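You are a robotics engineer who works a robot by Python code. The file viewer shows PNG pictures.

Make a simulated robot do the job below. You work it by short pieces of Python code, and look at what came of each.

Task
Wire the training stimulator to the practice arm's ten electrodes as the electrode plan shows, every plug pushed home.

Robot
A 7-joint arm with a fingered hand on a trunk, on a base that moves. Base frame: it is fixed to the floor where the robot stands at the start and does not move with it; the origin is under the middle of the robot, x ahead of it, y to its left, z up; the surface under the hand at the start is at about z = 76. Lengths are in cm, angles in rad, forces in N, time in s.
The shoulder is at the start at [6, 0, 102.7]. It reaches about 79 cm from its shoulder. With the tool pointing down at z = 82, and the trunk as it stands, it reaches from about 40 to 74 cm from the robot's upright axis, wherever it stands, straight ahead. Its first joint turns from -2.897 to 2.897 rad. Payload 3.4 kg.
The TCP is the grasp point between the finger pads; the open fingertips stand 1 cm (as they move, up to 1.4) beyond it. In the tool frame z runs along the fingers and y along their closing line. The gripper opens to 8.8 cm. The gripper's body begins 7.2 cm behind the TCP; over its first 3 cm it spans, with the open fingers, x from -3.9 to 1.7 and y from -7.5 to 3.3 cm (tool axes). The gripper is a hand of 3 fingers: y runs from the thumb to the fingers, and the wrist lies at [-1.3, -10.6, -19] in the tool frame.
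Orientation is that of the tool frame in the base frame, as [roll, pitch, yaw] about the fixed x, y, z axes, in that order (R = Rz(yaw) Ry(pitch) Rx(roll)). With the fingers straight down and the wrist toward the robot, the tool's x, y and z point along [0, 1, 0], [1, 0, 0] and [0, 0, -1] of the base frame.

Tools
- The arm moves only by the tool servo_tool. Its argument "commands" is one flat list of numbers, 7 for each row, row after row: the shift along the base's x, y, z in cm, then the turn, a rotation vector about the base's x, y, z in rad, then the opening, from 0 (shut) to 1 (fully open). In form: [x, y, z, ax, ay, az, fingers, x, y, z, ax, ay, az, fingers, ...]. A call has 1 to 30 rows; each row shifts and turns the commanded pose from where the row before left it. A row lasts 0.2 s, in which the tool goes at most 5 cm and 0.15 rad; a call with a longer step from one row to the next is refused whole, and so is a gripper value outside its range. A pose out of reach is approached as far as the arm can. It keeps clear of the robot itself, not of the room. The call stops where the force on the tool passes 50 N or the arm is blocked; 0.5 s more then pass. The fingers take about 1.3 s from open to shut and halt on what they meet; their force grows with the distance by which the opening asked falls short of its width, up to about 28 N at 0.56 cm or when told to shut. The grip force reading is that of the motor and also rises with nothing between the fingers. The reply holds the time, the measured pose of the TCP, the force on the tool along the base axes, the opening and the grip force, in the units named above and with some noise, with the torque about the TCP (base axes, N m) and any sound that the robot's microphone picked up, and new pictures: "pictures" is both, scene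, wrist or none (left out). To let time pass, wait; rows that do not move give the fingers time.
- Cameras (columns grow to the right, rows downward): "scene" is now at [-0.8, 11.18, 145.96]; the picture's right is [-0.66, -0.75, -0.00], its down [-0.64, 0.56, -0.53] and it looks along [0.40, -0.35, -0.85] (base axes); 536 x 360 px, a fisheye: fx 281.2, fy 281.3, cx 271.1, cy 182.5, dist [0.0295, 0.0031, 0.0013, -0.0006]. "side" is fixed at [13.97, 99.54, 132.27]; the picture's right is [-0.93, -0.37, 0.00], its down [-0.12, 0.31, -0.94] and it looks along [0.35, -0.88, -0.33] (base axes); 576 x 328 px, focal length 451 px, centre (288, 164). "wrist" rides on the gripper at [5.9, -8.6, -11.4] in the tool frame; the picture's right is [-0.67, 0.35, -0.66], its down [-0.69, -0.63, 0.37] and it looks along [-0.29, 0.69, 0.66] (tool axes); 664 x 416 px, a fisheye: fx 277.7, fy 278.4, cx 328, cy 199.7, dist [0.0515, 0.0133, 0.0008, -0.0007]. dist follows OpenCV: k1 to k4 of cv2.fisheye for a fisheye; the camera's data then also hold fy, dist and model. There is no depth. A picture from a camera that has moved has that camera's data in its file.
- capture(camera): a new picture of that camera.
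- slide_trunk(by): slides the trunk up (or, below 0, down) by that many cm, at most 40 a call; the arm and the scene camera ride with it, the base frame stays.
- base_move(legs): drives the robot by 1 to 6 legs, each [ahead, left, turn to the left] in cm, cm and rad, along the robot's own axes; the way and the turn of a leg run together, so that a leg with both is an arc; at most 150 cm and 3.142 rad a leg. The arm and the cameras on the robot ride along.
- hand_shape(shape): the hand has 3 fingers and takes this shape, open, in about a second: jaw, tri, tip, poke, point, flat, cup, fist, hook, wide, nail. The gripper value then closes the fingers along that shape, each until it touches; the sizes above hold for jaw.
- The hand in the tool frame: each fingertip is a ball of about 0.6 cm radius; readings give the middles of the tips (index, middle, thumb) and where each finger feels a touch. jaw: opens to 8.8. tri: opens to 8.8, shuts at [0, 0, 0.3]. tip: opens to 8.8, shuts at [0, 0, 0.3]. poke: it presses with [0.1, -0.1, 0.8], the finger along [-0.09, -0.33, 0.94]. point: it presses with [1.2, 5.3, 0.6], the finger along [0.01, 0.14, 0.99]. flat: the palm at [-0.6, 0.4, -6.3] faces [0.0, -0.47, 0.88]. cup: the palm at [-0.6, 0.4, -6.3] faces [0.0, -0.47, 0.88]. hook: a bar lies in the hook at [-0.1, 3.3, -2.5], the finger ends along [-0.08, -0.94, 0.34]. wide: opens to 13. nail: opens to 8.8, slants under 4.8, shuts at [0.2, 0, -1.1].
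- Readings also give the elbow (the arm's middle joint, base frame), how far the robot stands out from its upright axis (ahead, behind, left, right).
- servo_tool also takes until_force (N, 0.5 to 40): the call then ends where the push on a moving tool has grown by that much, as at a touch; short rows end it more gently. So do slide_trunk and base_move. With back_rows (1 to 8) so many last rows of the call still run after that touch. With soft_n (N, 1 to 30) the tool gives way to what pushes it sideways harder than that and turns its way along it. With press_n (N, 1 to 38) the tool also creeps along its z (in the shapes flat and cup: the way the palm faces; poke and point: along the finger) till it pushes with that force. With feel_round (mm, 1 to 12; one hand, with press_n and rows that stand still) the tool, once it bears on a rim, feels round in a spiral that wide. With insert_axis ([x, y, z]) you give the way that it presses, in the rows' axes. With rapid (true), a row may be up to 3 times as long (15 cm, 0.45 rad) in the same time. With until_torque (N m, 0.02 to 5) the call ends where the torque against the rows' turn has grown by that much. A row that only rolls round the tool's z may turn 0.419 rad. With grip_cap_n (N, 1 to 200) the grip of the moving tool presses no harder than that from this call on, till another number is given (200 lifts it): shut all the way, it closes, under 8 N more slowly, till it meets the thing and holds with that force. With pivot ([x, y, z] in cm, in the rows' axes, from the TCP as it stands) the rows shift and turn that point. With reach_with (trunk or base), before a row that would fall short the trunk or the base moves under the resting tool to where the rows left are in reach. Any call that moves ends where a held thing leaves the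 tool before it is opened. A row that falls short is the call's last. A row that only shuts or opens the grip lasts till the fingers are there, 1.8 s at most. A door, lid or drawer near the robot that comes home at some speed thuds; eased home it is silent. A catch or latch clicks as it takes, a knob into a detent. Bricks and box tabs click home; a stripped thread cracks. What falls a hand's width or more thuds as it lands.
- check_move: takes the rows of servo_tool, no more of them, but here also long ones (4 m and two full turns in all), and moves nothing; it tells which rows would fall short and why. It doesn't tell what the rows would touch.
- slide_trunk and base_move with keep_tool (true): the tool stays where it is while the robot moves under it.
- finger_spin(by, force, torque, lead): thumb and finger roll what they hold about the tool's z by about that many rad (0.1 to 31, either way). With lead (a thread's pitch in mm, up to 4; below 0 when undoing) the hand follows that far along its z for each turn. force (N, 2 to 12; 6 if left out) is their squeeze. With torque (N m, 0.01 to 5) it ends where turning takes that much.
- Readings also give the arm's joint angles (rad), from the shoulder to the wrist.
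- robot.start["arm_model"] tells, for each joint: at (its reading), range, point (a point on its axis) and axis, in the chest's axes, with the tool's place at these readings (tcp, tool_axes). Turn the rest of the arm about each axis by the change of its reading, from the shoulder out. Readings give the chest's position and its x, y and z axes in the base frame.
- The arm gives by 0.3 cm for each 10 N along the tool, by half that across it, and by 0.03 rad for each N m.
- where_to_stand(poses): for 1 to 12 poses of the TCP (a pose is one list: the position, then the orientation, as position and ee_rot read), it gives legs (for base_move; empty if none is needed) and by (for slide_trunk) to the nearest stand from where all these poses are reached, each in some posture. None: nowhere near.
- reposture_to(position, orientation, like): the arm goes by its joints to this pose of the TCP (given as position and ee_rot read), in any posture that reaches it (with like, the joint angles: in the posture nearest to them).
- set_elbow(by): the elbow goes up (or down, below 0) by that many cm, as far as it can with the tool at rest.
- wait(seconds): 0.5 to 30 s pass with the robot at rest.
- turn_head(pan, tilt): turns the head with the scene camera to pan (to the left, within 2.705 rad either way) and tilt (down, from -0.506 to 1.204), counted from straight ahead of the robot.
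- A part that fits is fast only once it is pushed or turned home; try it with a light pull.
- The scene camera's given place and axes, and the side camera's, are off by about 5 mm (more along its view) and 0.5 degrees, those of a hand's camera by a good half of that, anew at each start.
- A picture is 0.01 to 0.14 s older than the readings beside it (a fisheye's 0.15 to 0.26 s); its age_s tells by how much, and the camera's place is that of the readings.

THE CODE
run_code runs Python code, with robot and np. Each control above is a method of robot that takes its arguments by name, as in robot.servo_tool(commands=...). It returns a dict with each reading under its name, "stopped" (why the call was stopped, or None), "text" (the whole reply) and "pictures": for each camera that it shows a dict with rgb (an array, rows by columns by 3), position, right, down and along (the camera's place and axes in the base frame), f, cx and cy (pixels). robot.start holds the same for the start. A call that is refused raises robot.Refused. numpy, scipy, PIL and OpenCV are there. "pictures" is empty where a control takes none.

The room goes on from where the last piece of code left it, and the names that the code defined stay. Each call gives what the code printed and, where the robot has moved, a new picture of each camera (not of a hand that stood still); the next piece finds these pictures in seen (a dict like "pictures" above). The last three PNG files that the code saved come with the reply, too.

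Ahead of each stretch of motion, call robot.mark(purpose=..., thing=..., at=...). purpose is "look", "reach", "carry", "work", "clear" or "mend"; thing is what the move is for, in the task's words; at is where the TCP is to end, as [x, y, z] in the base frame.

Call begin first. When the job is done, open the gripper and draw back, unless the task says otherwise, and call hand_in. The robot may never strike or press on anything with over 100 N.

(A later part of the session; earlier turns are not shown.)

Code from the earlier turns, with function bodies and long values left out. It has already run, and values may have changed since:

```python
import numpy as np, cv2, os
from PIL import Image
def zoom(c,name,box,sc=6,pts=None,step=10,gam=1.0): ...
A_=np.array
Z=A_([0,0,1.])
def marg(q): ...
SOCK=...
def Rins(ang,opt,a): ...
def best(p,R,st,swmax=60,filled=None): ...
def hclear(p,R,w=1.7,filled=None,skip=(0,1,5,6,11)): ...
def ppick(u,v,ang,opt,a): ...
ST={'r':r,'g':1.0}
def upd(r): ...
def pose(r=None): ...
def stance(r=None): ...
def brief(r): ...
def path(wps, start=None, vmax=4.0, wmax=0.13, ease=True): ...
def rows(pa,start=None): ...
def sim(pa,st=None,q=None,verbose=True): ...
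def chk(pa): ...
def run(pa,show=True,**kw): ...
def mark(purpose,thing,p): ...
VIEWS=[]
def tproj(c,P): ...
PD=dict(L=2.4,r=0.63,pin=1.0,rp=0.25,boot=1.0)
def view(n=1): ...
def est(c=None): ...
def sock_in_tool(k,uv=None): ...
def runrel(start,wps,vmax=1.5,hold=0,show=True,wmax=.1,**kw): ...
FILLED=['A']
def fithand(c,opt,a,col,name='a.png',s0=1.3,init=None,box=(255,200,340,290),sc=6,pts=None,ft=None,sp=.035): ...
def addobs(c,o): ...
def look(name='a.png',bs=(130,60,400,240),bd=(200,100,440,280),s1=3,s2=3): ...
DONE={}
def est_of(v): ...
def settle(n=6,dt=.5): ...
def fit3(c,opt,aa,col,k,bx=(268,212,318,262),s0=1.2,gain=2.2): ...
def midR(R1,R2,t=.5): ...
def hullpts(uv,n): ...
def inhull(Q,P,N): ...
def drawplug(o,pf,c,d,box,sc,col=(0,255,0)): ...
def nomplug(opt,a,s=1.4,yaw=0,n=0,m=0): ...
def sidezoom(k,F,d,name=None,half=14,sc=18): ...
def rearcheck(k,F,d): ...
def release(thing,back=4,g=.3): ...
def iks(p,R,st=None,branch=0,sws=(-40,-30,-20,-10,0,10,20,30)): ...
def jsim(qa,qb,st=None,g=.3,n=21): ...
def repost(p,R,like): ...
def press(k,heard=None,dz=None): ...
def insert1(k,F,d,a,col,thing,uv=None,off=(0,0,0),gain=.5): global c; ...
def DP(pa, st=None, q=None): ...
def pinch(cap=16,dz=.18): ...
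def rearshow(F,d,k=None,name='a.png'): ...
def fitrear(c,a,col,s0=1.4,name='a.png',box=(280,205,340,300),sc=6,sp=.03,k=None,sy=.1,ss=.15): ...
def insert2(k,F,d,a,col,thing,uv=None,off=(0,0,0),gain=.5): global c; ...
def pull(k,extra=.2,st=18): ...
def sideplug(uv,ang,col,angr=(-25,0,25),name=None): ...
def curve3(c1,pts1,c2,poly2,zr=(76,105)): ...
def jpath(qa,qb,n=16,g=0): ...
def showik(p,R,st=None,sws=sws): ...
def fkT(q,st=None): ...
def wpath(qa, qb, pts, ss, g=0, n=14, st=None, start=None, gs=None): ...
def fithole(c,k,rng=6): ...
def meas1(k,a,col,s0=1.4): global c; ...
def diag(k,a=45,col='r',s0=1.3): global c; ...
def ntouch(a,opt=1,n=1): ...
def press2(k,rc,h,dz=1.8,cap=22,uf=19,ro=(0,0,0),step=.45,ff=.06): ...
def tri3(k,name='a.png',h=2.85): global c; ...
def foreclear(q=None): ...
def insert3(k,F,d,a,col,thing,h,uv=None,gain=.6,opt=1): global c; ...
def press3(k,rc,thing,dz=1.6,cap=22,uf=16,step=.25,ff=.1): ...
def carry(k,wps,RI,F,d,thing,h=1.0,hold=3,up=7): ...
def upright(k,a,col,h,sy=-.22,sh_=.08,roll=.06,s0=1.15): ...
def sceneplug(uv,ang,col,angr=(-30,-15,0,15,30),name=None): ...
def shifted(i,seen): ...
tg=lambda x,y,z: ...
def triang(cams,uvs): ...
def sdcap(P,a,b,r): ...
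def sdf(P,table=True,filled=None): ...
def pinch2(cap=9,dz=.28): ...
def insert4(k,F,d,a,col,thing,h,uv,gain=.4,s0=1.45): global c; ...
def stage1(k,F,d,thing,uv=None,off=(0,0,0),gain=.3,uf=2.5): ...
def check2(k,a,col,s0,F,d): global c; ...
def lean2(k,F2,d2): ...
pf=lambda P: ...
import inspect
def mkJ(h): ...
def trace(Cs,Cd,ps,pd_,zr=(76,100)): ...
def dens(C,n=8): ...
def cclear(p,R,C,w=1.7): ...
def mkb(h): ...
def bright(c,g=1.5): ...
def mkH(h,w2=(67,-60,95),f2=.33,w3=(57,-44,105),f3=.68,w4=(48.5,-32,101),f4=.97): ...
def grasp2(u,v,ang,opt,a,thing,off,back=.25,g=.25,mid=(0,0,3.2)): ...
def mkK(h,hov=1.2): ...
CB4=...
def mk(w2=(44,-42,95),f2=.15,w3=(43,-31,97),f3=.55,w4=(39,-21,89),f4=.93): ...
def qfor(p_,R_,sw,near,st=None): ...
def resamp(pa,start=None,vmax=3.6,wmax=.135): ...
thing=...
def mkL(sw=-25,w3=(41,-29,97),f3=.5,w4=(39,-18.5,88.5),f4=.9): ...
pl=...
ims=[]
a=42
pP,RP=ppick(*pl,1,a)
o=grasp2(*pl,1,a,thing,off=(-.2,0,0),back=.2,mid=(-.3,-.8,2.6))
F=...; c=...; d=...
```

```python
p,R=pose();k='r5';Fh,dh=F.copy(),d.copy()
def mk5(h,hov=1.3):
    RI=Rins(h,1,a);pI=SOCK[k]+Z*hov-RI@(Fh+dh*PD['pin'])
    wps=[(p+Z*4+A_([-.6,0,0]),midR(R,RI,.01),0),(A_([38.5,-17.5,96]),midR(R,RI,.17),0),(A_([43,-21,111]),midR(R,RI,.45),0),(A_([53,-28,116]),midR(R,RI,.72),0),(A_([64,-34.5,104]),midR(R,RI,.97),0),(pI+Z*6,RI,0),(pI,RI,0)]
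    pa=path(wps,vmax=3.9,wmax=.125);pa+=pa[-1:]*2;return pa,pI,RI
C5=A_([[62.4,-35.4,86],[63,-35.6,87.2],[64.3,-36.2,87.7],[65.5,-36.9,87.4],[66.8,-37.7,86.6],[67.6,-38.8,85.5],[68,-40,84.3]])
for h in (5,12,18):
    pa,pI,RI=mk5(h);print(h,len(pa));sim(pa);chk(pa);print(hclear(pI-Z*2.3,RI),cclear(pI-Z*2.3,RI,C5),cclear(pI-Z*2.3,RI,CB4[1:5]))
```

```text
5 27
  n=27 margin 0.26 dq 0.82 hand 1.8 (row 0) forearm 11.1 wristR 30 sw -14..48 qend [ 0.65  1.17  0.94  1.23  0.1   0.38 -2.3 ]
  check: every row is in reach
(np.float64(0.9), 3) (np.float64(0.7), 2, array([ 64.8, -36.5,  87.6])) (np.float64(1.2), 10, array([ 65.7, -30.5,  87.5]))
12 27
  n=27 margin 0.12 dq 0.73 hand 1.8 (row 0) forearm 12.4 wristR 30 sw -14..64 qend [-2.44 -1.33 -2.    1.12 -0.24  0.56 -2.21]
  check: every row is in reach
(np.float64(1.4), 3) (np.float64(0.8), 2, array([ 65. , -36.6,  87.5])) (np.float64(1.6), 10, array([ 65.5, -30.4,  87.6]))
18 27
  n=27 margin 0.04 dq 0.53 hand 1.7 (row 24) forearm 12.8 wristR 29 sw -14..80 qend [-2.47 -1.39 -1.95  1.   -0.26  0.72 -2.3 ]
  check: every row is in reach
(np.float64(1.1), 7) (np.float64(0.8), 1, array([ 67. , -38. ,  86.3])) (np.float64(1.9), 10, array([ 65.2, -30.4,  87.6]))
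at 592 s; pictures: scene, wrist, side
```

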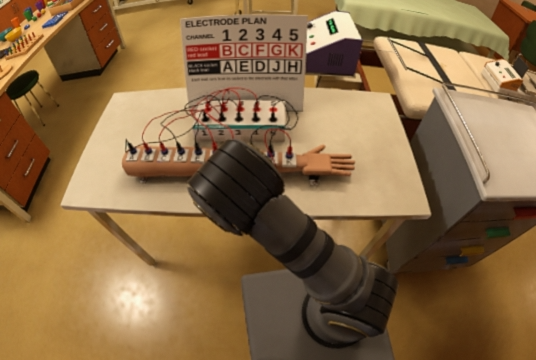

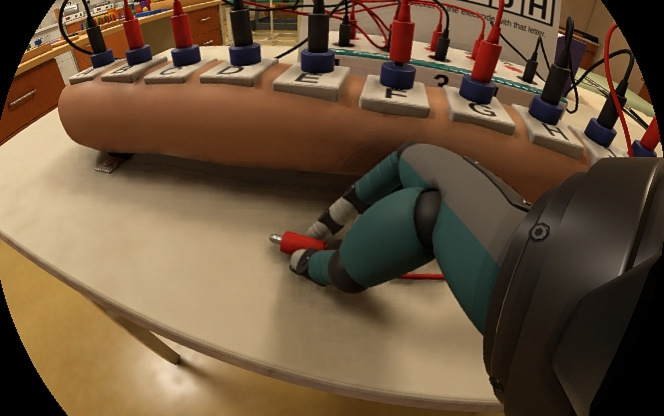

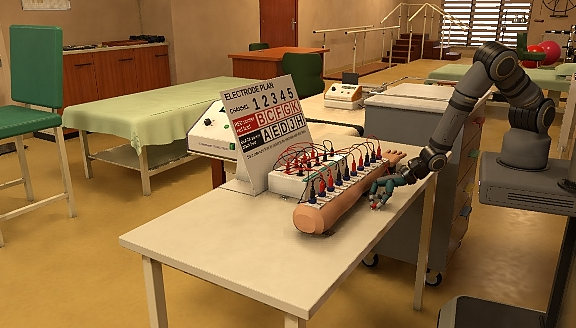

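```python
qa=A_(ST['r']['joint angles']);h=10;RI=Rins(h,1,a);pI=SOCK[k]+Z*1.3-RI@(Fh+dh*PD['pin']);showik(pI,RI,sws=(-45,-30,-15,0,15,30,45))
def mk5(sw,near,pts,ss):
    qb=qfor(pI,RI,sw,A_(near));pa,Q=wpath(qa,qb,[p,p+Z*4+A_([-.6,0,0])]+pts+[pI+Z*6,pI],[0,.01]+ss+[.995,1],g=0,n=70)
    pa=[(x[0],RI if np.linalg.norm((x[0]-pI)[:2])<.3 else x[1],0) for x in pa];pa[-1]=(pI,RI,0);pa=resamp(pa,vmax=3.9,wmax=.13);print('rows',len(pa),'q2 min',Q[:,1].min().round(2),'margin',round(min(marg(q_) for q_ in Q),2),Q[-1].round(2));return pa,Q
for sw,near in ((0,[0,1,0,1.1,2,-.3,-.5]),(0,[0,1,0,1.1,-1,.3,-1]),(-30,[0,1,-.5,1.1,-1,.3,-1])):
    pa,Q=mk5(sw,near,[(39.5,-16,95),(47,-18,109),(57,-27,114),(65,-34.5,103)],[.2,.5,.75,.95]);sim(pa);chk(pa)
```

```text
b 0 sw -45 [-0.33  1.17 -0.87  1.16  1.98  1.17 -2.88] m 0.12
  b 0 sw 15 [ 0.32  1.    0.31  1.16  1.02  0.67 -2.83] m 0.17
  b 0 sw 30 [ 0.49  1.07  0.61  1.16  0.67  0.57 -2.68] m 0.32
  b 0 sw 45 [ 0.61  1.17  0.87  1.16  0.25  0.51 -2.45] m 0.55
  b 1 sw -45 [-0.33  1.17 -0.87  1.16 -1.17 -1.17  0.26] m 0.84
  b 1 sw -30 [-0.2   1.07 -0.61  1.16 -1.37 -1.05  0.22] m 0.96
  b 1 sw -15 [-0.04  1.   -0.31  1.16 -1.59 -0.92  0.21] m 1.06
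  b 1 sw 0 [ 0.14  0.98  0.    1.16 -1.84 -0.79  0.23] m 1.03
  b 1 sw 15 [ 0.32  1.    0.31  1.16 -2.12 -0.67  0.31] m 0.74
  b 1 sw 30 [ 0.49  1.07  0.61  1.16 -2.47 -0.57  0.46] m 0.39
rows 27 q2 min 0.02 margin 0.09 [ 0.14  0.98 -0.    1.16  1.31  0.79 -2.91]
  n=27 margin 0.07 dq 1.22 hand 1.8 (row 0) forearm 11.5 wristR 29 sw -26..-2 qend [-0.16  1.05 -0.53  1.16  1.71  1.01 -2.93]
  check: every row is in reach
rows 29 q2 min 0.11 margin 0.22 [ 0.14  0.98 -0.    1.16 -1.84 -0.79  0.23]
  n=29 margin 0.22 dq 0.13 hand 1.8 (row 0) forearm 11.2 wristR 29 sw -34..-6 qend [-0.24  1.09 -0.68  1.16 -1.32 -1.08  0.23]
  check: every row is in reach
rows 28 q2 min 0.14 margin 0.21 [-0.2   1.07 -0.61  1.16 -1.37 -1.05  0.22]
  n=28 margin 0.21 dq 0.13 hand 1.8 (row 0) forearm 10.8 wristR 28 sw -42..-6 qend [-0.31  1.15 -0.82  1.16 -1.21 -1.15  0.25]
  check: every row is in reach
at 592 s; pictures: scene, wrist, side
```

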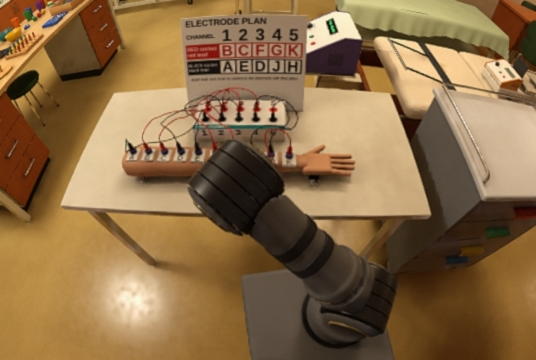

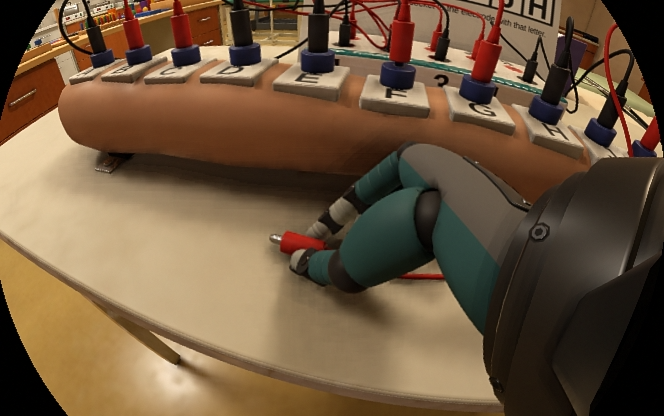

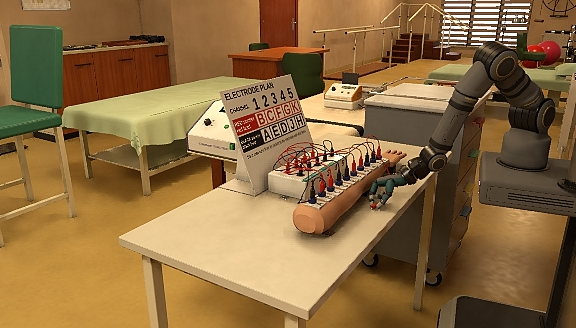

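```python
pa+=pa[-1:]*2;rw=rows(pa);print(len(pa),np.linalg.norm(rw[:,:3],axis=1).max(),np.linalg.norm(rw[:,3:6],axis=1).max())
mark('carry',thing,pI-Z*2.3);r=run(pa)
if not r['stopped']:
    settle();ntouch(a,1);F,d,uv=meas1(k,a,'r',1.54);look('l.png',bs=(130,50,400,230))
    Image.fromarray(zoom(c,None,(int(uv[0]-35),int(uv[1]-35),int(uv[0]+45),int(uv[1]+30)),10,pts=[uv,tproj(c,SOCK[k])[0]],gam=.7)).save('a.png')
```

```text
30 3.8296896194345478 0.12764160004274572
t 598.9 stop: None | p [ 66.95 -35.52  86.32] F [-0.3 -0.6 -0.4] Tq [-0.    0.02 -0.03] w 0.94 gf 3.8 q [-0.3   1.15 -0.82  1.16 -1.2  -1.13  0.24]
    {'mean force': [-0.18, 0.06, -0.42], 'fingertips': [[0.05, 0.85, 0.3], [-0.72, -0.37, -4.62], [0.14, -1.2, 0.21]], 'touch': [[0.18, 0.54, 0.37], None, [0.07, -0.74, 0.16]], "joints allow a turn about the tool's z of": [4.538, -1.92]}
settled after 1 [0.05 0.85 0.3 ] [ 0.14 -1.2   0.21]
touch offsets [0.04, -0.01] tip distance 2.05
socket (array([-1.3,  0.4]), np.float64(0.72))
inhand pitch 41.0 yaw 0.1 s 1.48 n -0.16 m -0.01 tip [ 1.82 -0.14  1.97] score 53
sock px pred [254.6 226.9] seen [252.9 227.5] shift [ 0.02 -0.07 -0.07]
tip-socket [ 0.03 -0.05  1.23] lean deg 0.6
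at 599 s; pictures: scene, wrist, side, b.png, l.png, a.png
```

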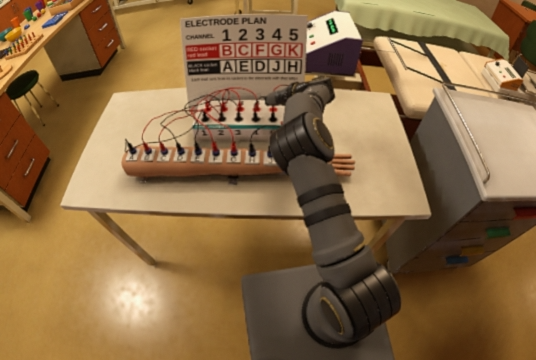

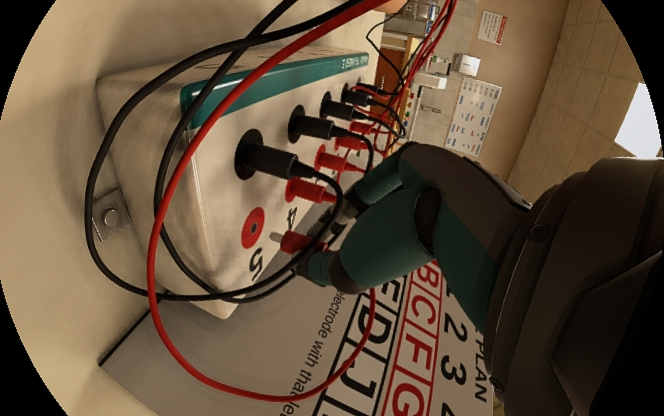

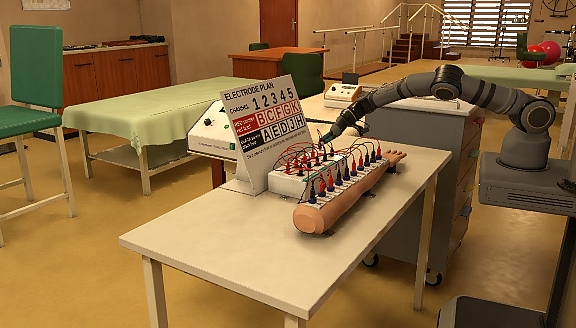

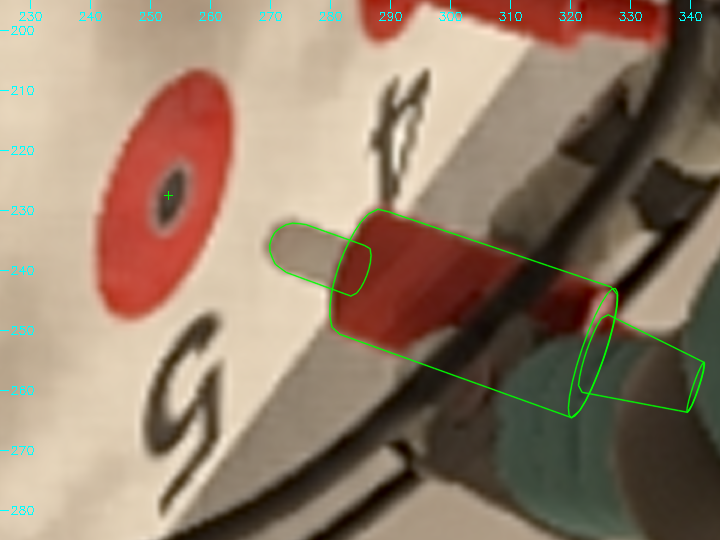

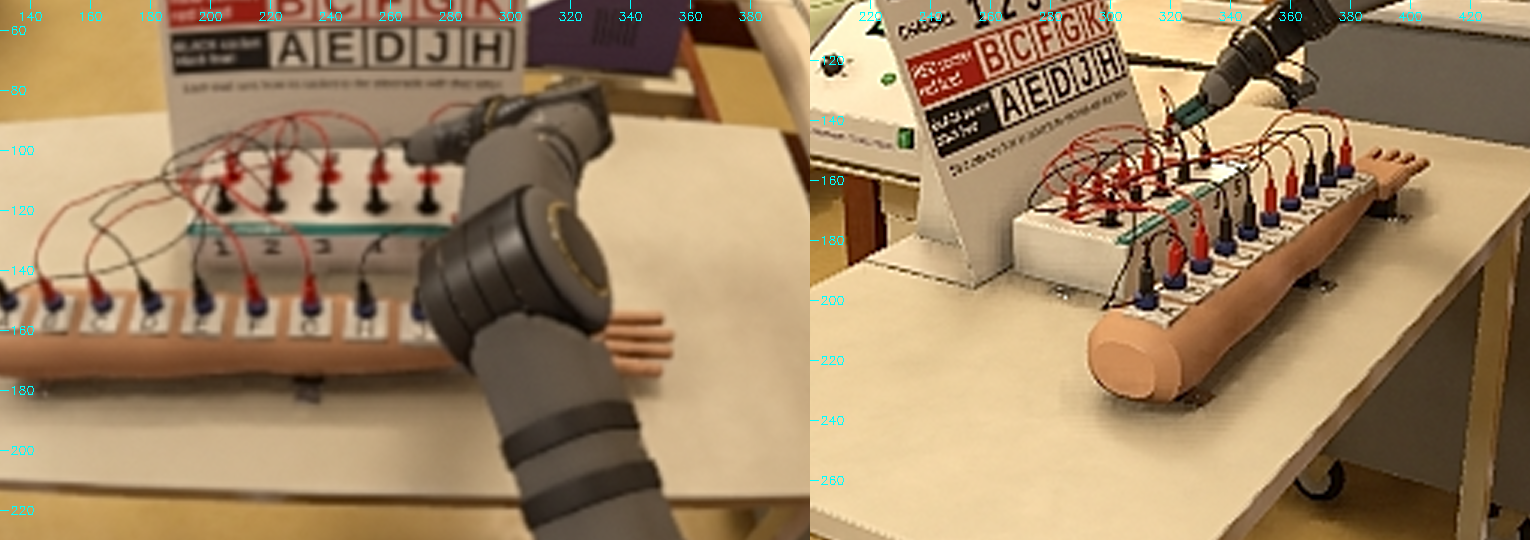

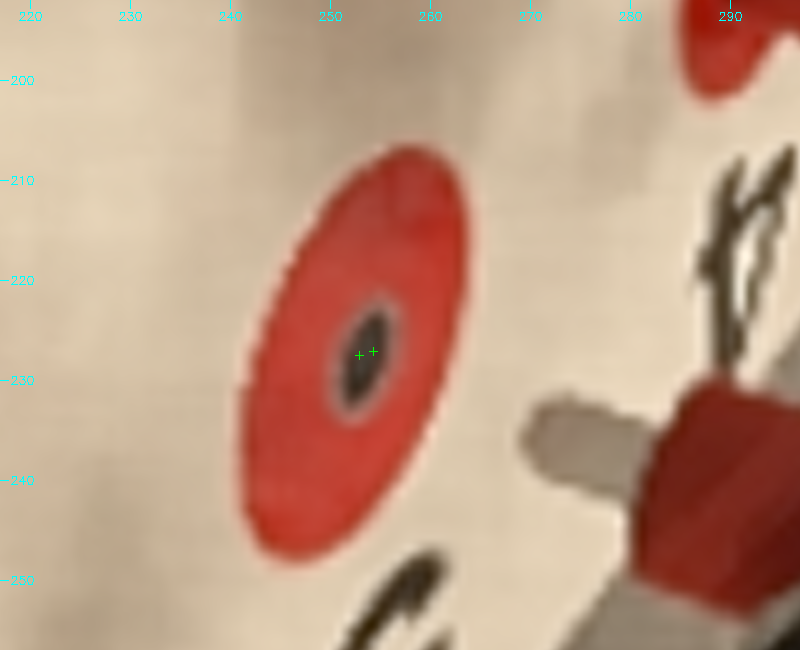

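```python
uv=A_([253.3,227.8]);dep=stage1(k,F,d,thing,uv=uv,gain=.4)
F2,d2,S=diag(k,a,'r',1.45)
c=view(4);a0=zoom(c,None,(250,205,305,260),12,step=5,gam=.6);Image.fromarray(a0).save('a.png')
```

```text
sock px pred [254.6 226.9] seen [253.3 227.8] shift [ 0.04 -0.07 -0.05]
tip-socket [ 0.01 -0.05  1.21] lean deg 0.6
stage1 depth 0.29 F [0.5 0.5 0.4] None stopped xy err [-0.04  0.21] tip shift [[0.02, -0.14, 0.0], [-0.22, 0.09, 0.04]]
inhand pitch 42.6 yaw -1.7 s 1.47 n -0.22 m -0.01 tip [ 1.62 -0.26  2.08] score 50
sock px pred [274.1 237.7] seen [273.3 239.1] shift [ 0.06 -0.07 -0.02]
dir world [ 0.024 -0.033 -0.999] front [0.15 0.13 0.73] tip [ 0.17  0.1  -0.22]
pinch mid - S [-0.11  0.13  2.2 ] index [-0.29  1.02  2.12] thumb [ 0.08 -0.76  2.27]
at 602 s; pictures: scene, wrist, side, b.png, a.png
```

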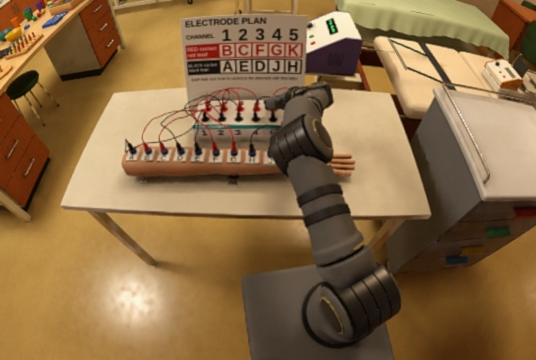

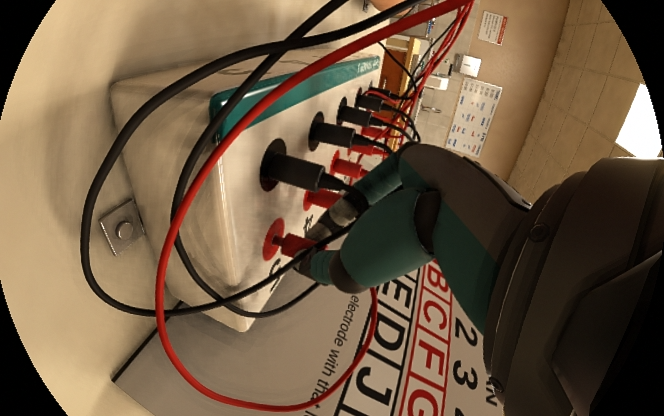

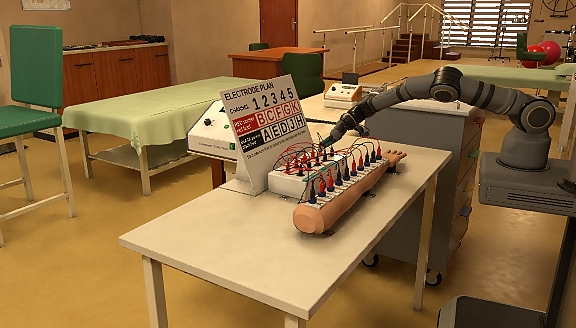

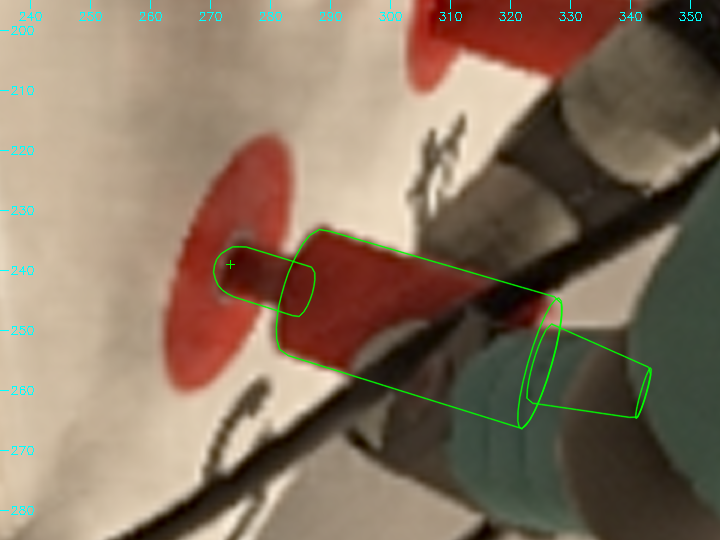

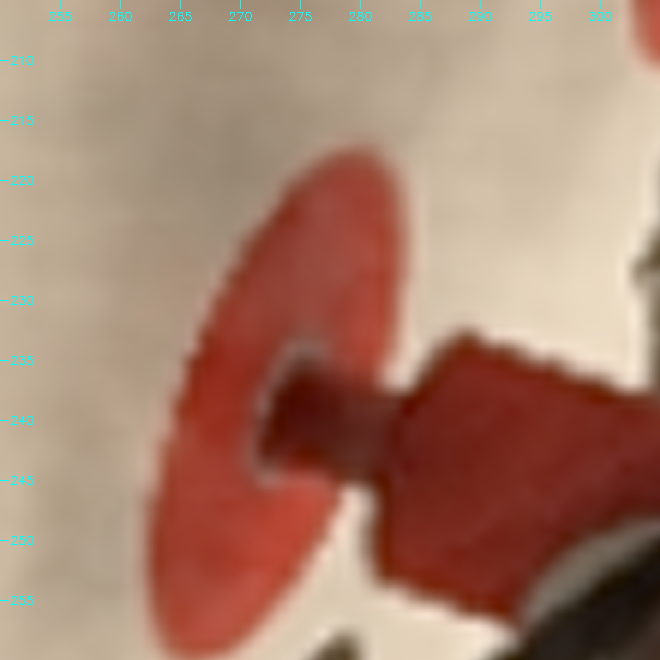

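```python
ok=press3(k,A_([.06,-.22,0]),thing,dz=1.65,ff=.1,uf=17);brief(ST['r'])
F2,d2,S=diag(k,a,'r',1.35)
```

```text
press depth 1.23 F [-3.3  3.4 10.5] heard snap gf 21.2  [[0.07, 0.71, 0.3], [-0.35, -0.7, 0.19]]
pull n=2 depth 1.02 F [-2.   3.1 -2.8] mean [-0.32, 3.95, -2.7] None
HOLDS
t 605.4 stop: None | p [ 66.76 -35.47  84.09] F [-2.   3.1 -2.8] Tq [0.08 0.02 0.04] w 0.43 gf 21.6 q [-0.28  1.19 -0.78  1.14 -1.18 -1.13  0.21]
    {'mean force': [-0.32, 3.95, -2.7], 'fingertips': [[0.14, 0.7, 0.26], [-0.79, -0.17, -4.84], [-0.12, -0.78, 0.16]], 'touch': [[0.15, 0.5, 0.51], None, [-0.08, -0.79, 0.14]], "joints allow a turn about the tool's z of": [6.283, -5.236]}
inhand pitch 41.7 yaw -3.5 s 1.76 n -0.27 m -0.04 tip [ 1.85 -0.21  2.21] score 36
sock px pred [287.2 240.4] seen [286.9 241.4] shift [ 0.04 -0.04  0.  ]
dir world [ 0.007 -0.058 -0.998] front [ 0.07 -0.02 -0.29] tip [ 0.07 -0.08 -1.24]
pinch mid - S [-0.21  0.04  1.46] index [-0.39  0.76  1.33] thumb [-0.03 -0.68  1.59]
at 605 s; pictures: scene, wrist, side, b.png
```

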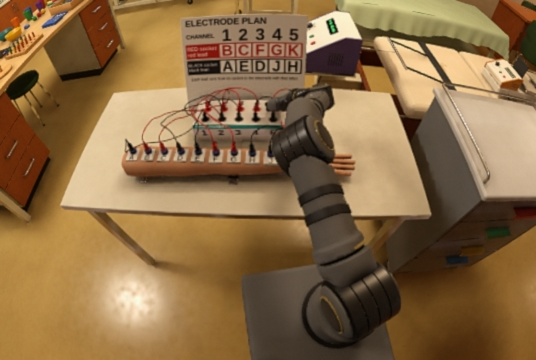

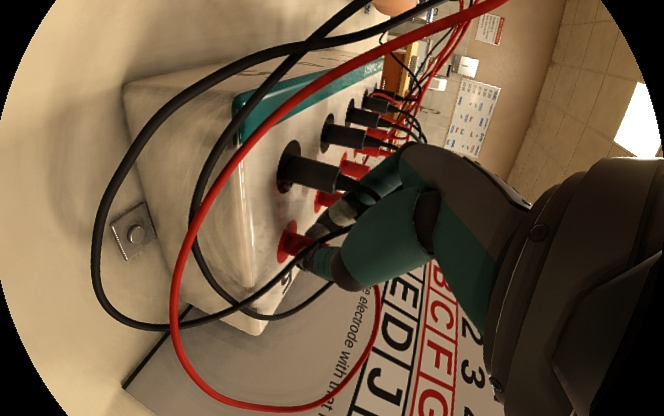

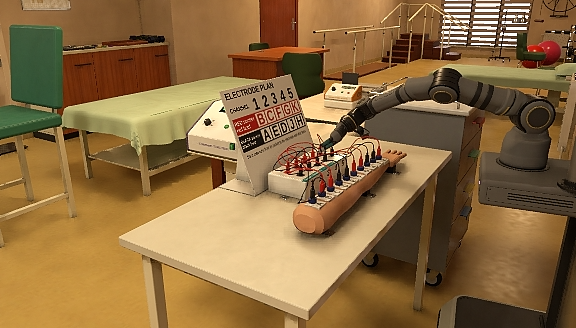

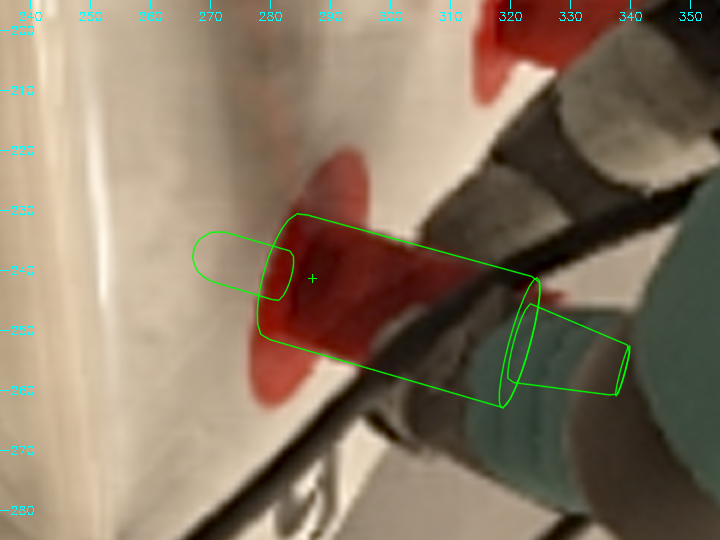

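```python
p,R=pose();k='F';a=48;GF=A_([0,-.15,.36]);fl=[x for x in FILLED if x!='F']
for h in (0,10,20):
    RF=Rins(h,1,a);pF=SOCK['F']+Z*2.0-RF@GF;print(h,hclear(pF,RF,w=2,filled=fl),hclear(pF-Z*.9,RF,w=1.1,filled=fl),best(pF,RF,stance(),swmax=60))
h=10;RF=Rins(h,1,a);pF=SOCK['F']+Z*2.0-RF@GF;pHF=pF-RF[:,2]*3.2
def mk():
    wps=[(p-R[:,2]*2.2+Z*1.6,R,.3),(A_([63,-35,95]),R,.3),(A_([53,-27,99]),midR(R,RF,.5),.3),(pHF+Z*5+A_([.5,-.3,0]),RF,.3),(pHF,RF,.3)]
    pa=path(wps,vmax=3.6);pa+=pa[-1:]*3;return pa
g_=ST['g'];ST['g']=.3;pa=mk();ST['g']=g_;sim(pa);chk(pa);print([hclear(q_,R_,w=2)[0] for q_,R_,_ in pa])
```

```text
0 (np.float64(1.3), 10) (np.float64(1.0), 10) (np.float64(0.5530996150084082), array([ 0.611,  0.955,  1.217,  2.013, -2.265,  0.413,  0.462]))
10 (np.float64(1.7), 10) (np.float64(1.3), 5) (np.float64(0.5875821683580835), array([ 0.622,  0.891,  1.142,  1.978, -2.152,  0.157,  0.267]))
20 (np.float64(1.7), 2) (np.float64(1.3), 5) (np.float64(0.6516822917767258), array([ 0.641,  0.907,  1.114,  1.914, -0.236,  0.1  , -1.784]))
  n=16 margin 0.50 dq 0.16 hand 1.2 (row 0) forearm 10.4 wristR 35 sw -40..-14 qend [-1.03  0.46 -0.76  2.07 -1.19 -0.66  0.08]
  check: every row is in reach
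[np.float64(1.2), np.float64(3.6), np.float64(6.9), np.float64(9.0), np.float64(10.5), np.float64(12.1), np.float64(11.6), np.float64(10.9), np.float64(9.3), np.float64(7.4), np.float64(5.7), np.float64(3.6), np.float64(2.8), np.float64(2.8), np.float64(2.8), np.float64(2.8)]
at 605 s; pictures: scene, wrist, side
```

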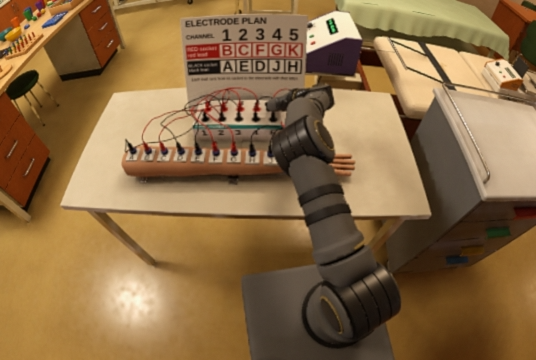

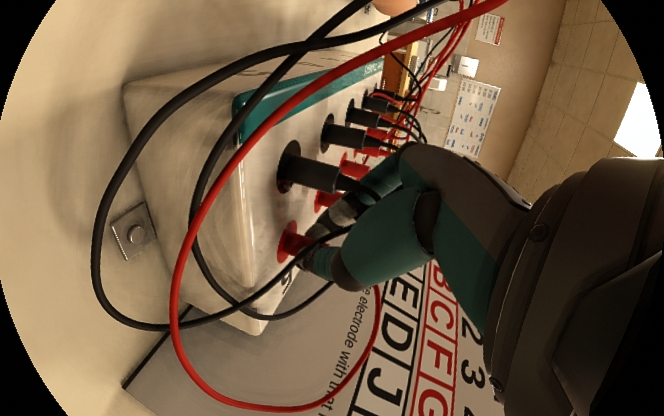

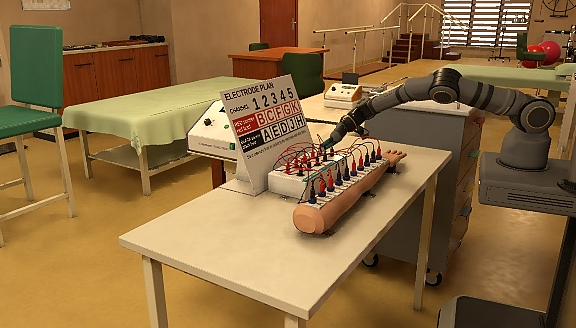

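```python
release(thing);c=view(4);Image.fromarray(zoom(c,None,(240,140,400,320),5,step=10,gam=.6)).save('a.png');brief(ST['r'])
```

```text
released w 2.81 None None
t 607.2 stop: None | p [ 66.76 -35.52  84.14] F [ 0.8 -0.2  0.2] Tq [ 0.04  0.01 -0.02] w 2.81 gf 0.0 q [-0.28  1.19 -0.78  1.14 -1.18 -1.13  0.21]
    {'mean force': [0.14, 0.99, -0.98], 'fingertips': [[-0.01, 2.05, 0.24], [-0.66, -0.34, -4.0], [0.06, -2.07, 0.13]], "joints allow a turn about the tool's z of": [6.283, -5.236]}
at 607 s; pictures: scene, wrist, side, a.png
```

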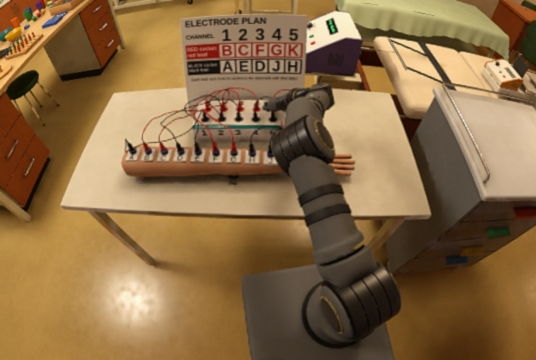

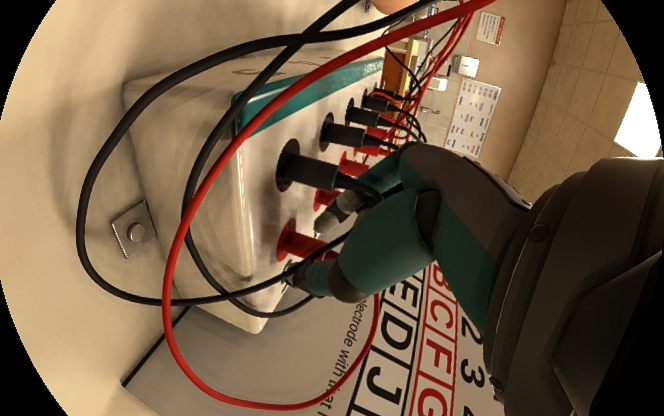

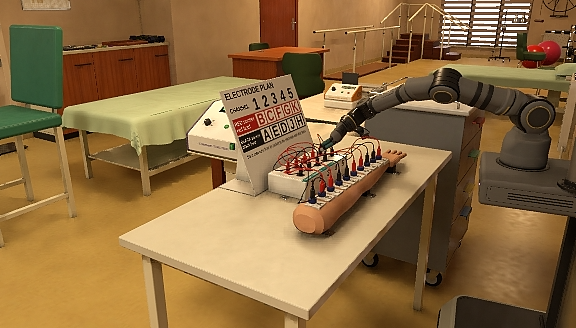

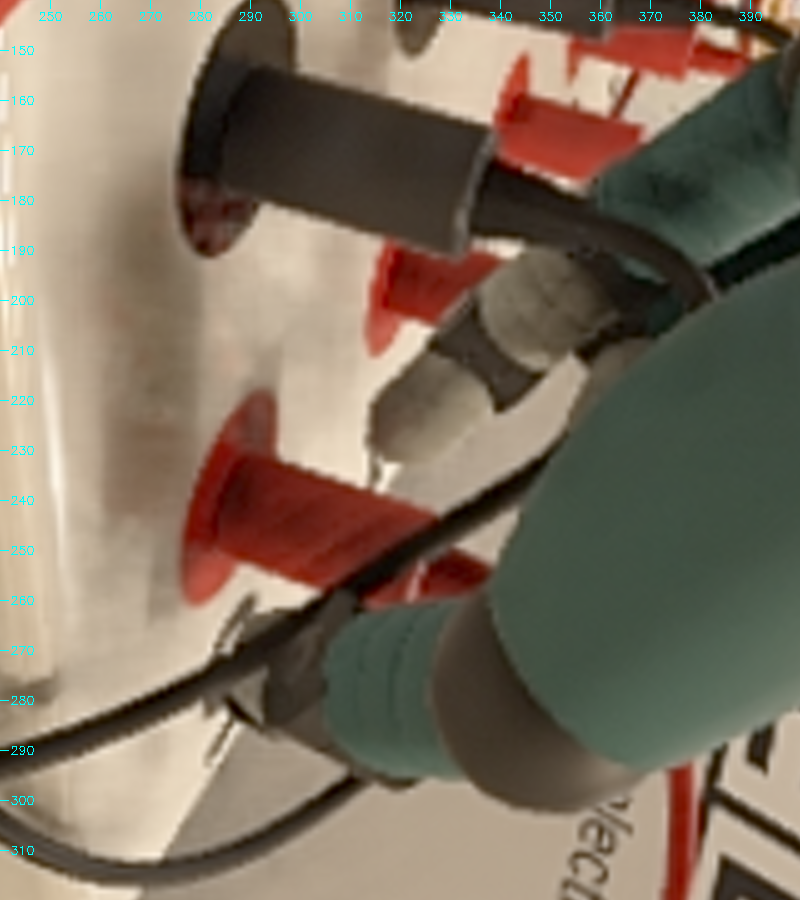

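```python
p,R=pose();pa=mk();t=chk(pa)
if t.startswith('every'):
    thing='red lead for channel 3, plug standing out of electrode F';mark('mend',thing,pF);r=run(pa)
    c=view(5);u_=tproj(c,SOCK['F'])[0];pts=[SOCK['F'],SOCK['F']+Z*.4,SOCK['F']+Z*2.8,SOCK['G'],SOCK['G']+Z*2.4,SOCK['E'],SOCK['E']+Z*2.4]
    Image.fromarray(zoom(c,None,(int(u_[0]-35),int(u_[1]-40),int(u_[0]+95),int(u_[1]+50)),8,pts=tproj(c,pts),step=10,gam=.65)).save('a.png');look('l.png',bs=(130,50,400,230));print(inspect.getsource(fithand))
```

```text
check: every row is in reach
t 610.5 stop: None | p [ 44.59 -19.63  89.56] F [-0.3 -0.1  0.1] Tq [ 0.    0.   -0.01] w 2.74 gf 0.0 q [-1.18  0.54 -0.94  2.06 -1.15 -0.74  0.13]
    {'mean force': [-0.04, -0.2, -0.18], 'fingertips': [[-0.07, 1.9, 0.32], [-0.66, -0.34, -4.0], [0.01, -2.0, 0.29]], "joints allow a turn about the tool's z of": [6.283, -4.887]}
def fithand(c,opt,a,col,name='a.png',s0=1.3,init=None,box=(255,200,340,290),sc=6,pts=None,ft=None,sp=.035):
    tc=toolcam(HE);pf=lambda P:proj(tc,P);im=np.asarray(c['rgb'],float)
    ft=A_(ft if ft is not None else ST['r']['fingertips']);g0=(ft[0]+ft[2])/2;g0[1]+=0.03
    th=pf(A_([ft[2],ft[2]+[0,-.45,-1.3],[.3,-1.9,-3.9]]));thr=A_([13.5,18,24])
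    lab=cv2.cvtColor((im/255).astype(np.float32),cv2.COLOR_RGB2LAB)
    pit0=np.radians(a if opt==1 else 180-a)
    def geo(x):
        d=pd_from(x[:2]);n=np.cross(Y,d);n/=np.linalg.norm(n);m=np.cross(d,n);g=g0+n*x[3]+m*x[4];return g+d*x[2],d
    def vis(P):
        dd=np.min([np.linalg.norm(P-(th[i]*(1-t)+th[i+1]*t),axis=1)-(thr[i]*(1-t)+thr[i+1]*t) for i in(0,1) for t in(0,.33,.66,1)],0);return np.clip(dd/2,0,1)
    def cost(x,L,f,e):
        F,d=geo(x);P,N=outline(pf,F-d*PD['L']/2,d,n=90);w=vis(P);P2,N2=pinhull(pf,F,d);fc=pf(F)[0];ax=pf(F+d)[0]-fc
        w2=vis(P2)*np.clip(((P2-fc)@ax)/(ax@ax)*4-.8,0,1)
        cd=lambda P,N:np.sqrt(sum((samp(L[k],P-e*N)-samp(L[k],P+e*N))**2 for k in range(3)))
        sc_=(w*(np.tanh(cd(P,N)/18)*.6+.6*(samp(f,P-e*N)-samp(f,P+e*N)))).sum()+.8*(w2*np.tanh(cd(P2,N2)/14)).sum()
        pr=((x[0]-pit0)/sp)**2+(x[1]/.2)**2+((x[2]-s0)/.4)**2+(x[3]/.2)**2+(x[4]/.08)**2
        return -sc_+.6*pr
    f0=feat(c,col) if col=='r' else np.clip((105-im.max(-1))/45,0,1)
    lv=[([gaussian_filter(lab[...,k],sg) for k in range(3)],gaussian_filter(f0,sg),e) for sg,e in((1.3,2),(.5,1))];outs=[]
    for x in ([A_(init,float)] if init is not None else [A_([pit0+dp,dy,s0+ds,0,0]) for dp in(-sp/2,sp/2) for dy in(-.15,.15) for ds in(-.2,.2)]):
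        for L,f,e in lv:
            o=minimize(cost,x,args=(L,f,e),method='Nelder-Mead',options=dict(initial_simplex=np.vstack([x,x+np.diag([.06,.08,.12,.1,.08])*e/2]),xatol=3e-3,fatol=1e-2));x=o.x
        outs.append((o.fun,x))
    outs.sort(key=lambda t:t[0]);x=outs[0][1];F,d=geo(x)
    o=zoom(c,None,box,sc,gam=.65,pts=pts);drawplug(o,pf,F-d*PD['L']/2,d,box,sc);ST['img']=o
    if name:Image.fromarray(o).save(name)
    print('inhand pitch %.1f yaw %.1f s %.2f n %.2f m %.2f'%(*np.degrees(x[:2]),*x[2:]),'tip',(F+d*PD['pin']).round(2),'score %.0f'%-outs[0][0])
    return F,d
at 611 s; pictures: scene, wrist, side, a.png, l.png
```

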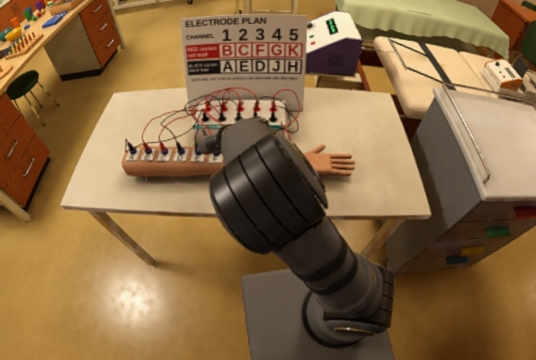

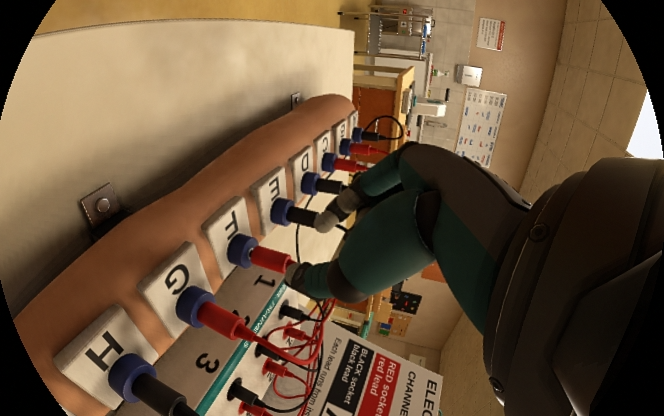

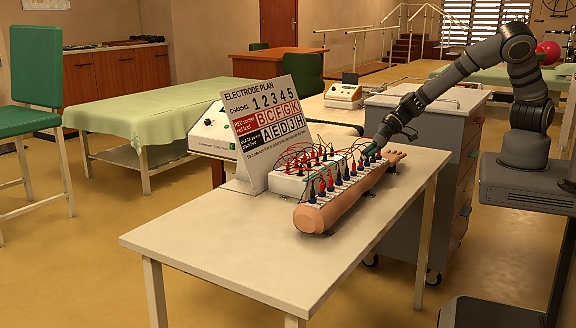

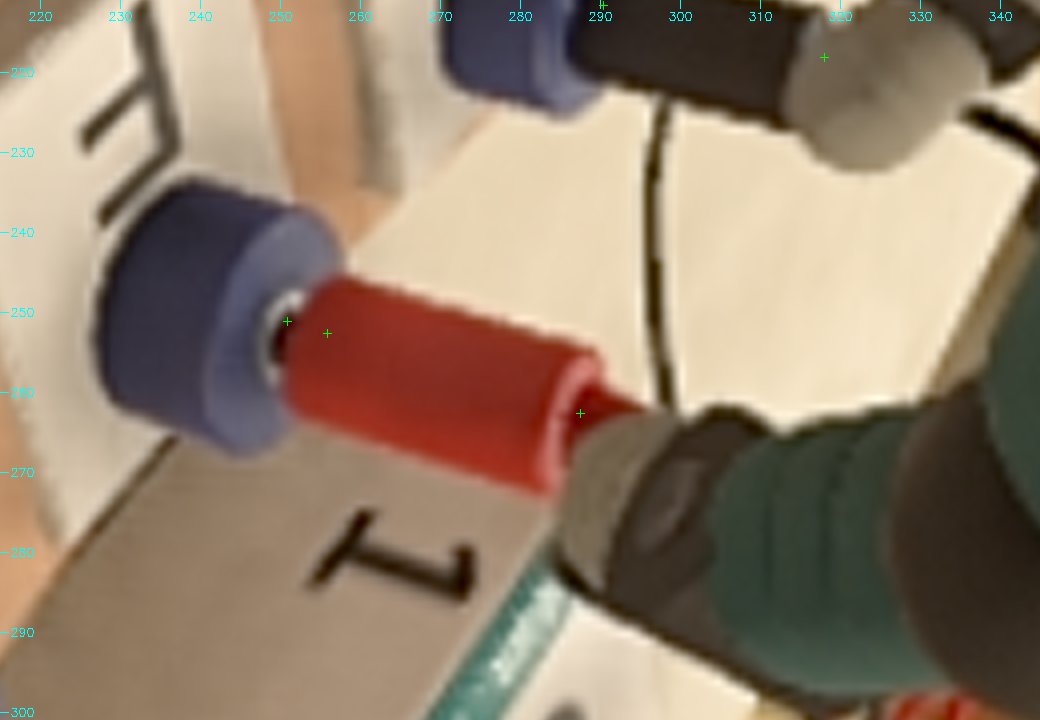

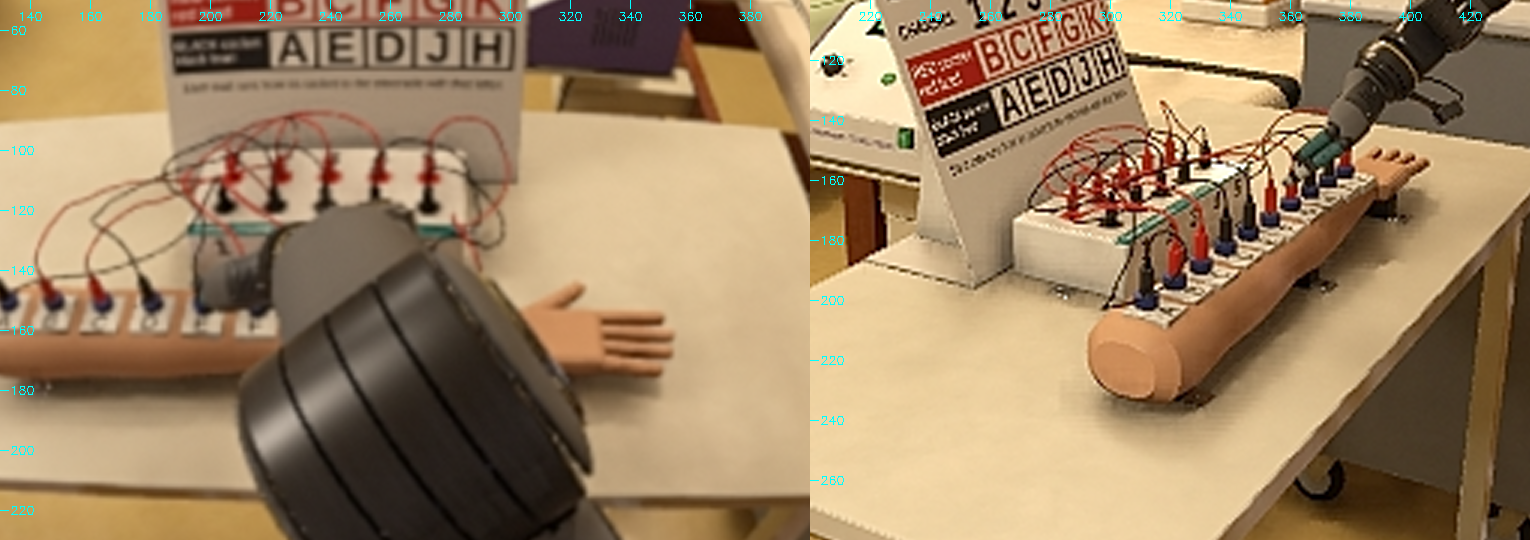

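```python
S,p,R=sock_in_tool('F',A_([250.8,252.8]));SF=S.copy()
pF=SF+Z*1.95-RF@GF;mark('mend',thing,pF-Z*.5)
r=runrel((p,R),[(pF-RF[:,2]*1.0,RF,.3),(pF,RF,.3)],vmax=1.3,until_force=2.5)
c=view(5);p,R=est(VIEWS[-1]);print(p-pF)
def fitstand(c,S,name='a.png',gap=.35):
    p,R=est(VIEWS[-1]);ft=A_([[.1,.88,.28],[0,0,0],[.1,-1.18,.26]]);ftr=A_(ST['r']['fingertips'])
    F_,d_=fithand(c,1,a,'r',s0=1.55,name=name,box=(245,195,365,295),ft=ft,pts=tproj(c,[S]));return F_,d_
F,d=fitstand(c,SF);print('front-S',(p+R@F-SF).round(2),'dir',(R@d).round(3))
```

```text
sock px pred [250.1 251.5] seen [250.8 252.8] shift [ 0.07 -0.03  0.06]
t 612.4 stop: None | p [ 46.94 -19.29  87.  ] F [0.7 0.  0. ] Tq [0.01 0.01 0.03] w 2.74 gf 0.0 q [-1.08  0.69 -0.89  1.96 -1.11 -0.81  0.14]
    {'fingertips': [[-0.07, 1.9, 0.32], [-0.66, -0.34, -4.0], [0.01, -2.0, 0.29]], "joints allow a turn about the tool's z of": [6.283, -4.887]}
[0.051 0.001 0.022]
inhand pitch 49.5 yaw 1.7 s 1.70 n -0.17 m -0.01 tip [ 1.69 -0.06  2.39] score 50
front-S [0.11 0.07 0.28] dir [ 0.019  0.028 -0.999]
at 612 s; pictures: scene, wrist, side, a.png
```

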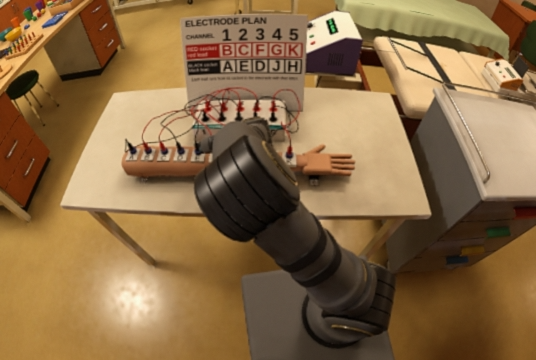

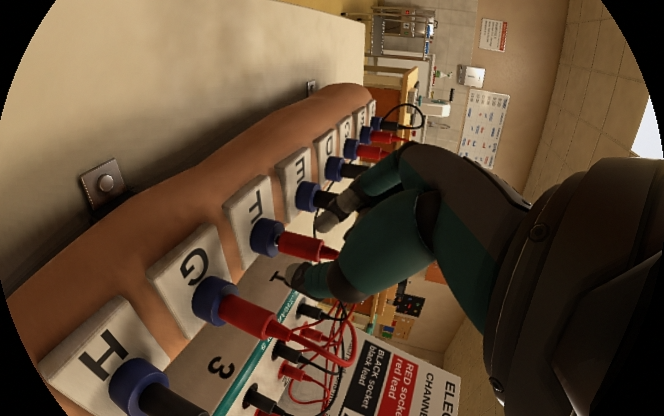

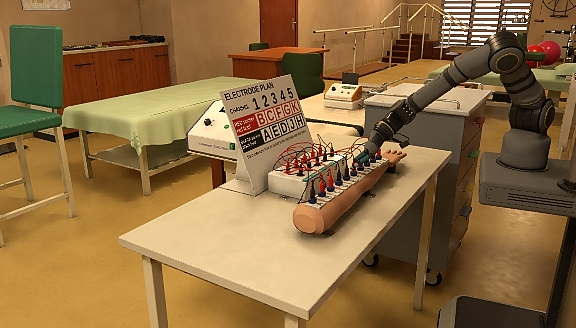

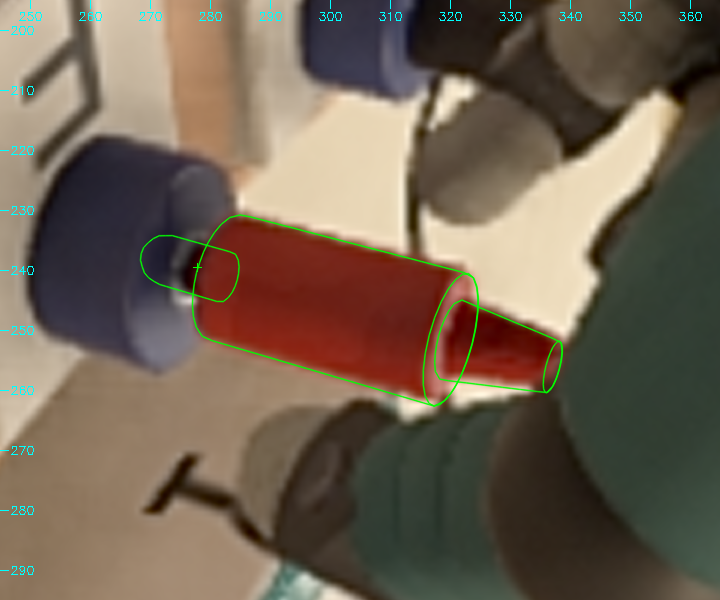

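```python
r=upd(robot.servo_tool(commands=[0,0,0,0,0,0,0.0]*3,grip_cap_n=9));ST['g']=0;brief(r);ntouch(a,1)
F2,d2,S=diag('F',a,'r',1.7);p,R=est(VIEWS[-1]);ST['z0']=p[2]+(.95-.33);print(ST['z0'])
```

```text
t 614.2 stop: None | p [ 46.77 -19.32  87.02] F [ 0.3 -0.2 -0.9] Tq [ 0.02  0.03 -0.02] w 0.99 gf 8.9 q [-1.08  0.69 -0.89  1.96 -1.1  -0.81  0.14]
    {'mean force': [0.14, -0.2, 0.26], 'fingertips': [[0.15, 1.06, 0.33], [-0.79, -0.39, -4.55], [0.01, -1.09, 0.3]], 'touch': [[0.13, 0.63, 0.34], None, [0.02, -0.69, 0.27]], "joints allow a turn about the tool's z of": [6.283, -4.887]}
touch offsets [-0.02, 0.03] tip distance 2.15
inhand pitch 49.4 yaw -1.2 s 1.56 n -0.13 m 0.01 tip [ 1.62 -0.03  2.31] score 49
dir world [ 0.025 -0.02  -0.999] front [0.11 0.02 0.46] tip [ 0.14  0.   -0.49]
pinch mid - S [-0.05 -0.01  2.02] index [-0.28  1.04  1.96] thumb [ 0.18 -1.06  2.08]
87.61982277587656
at 614 s; pictures: scene, wrist, side, b.png
```

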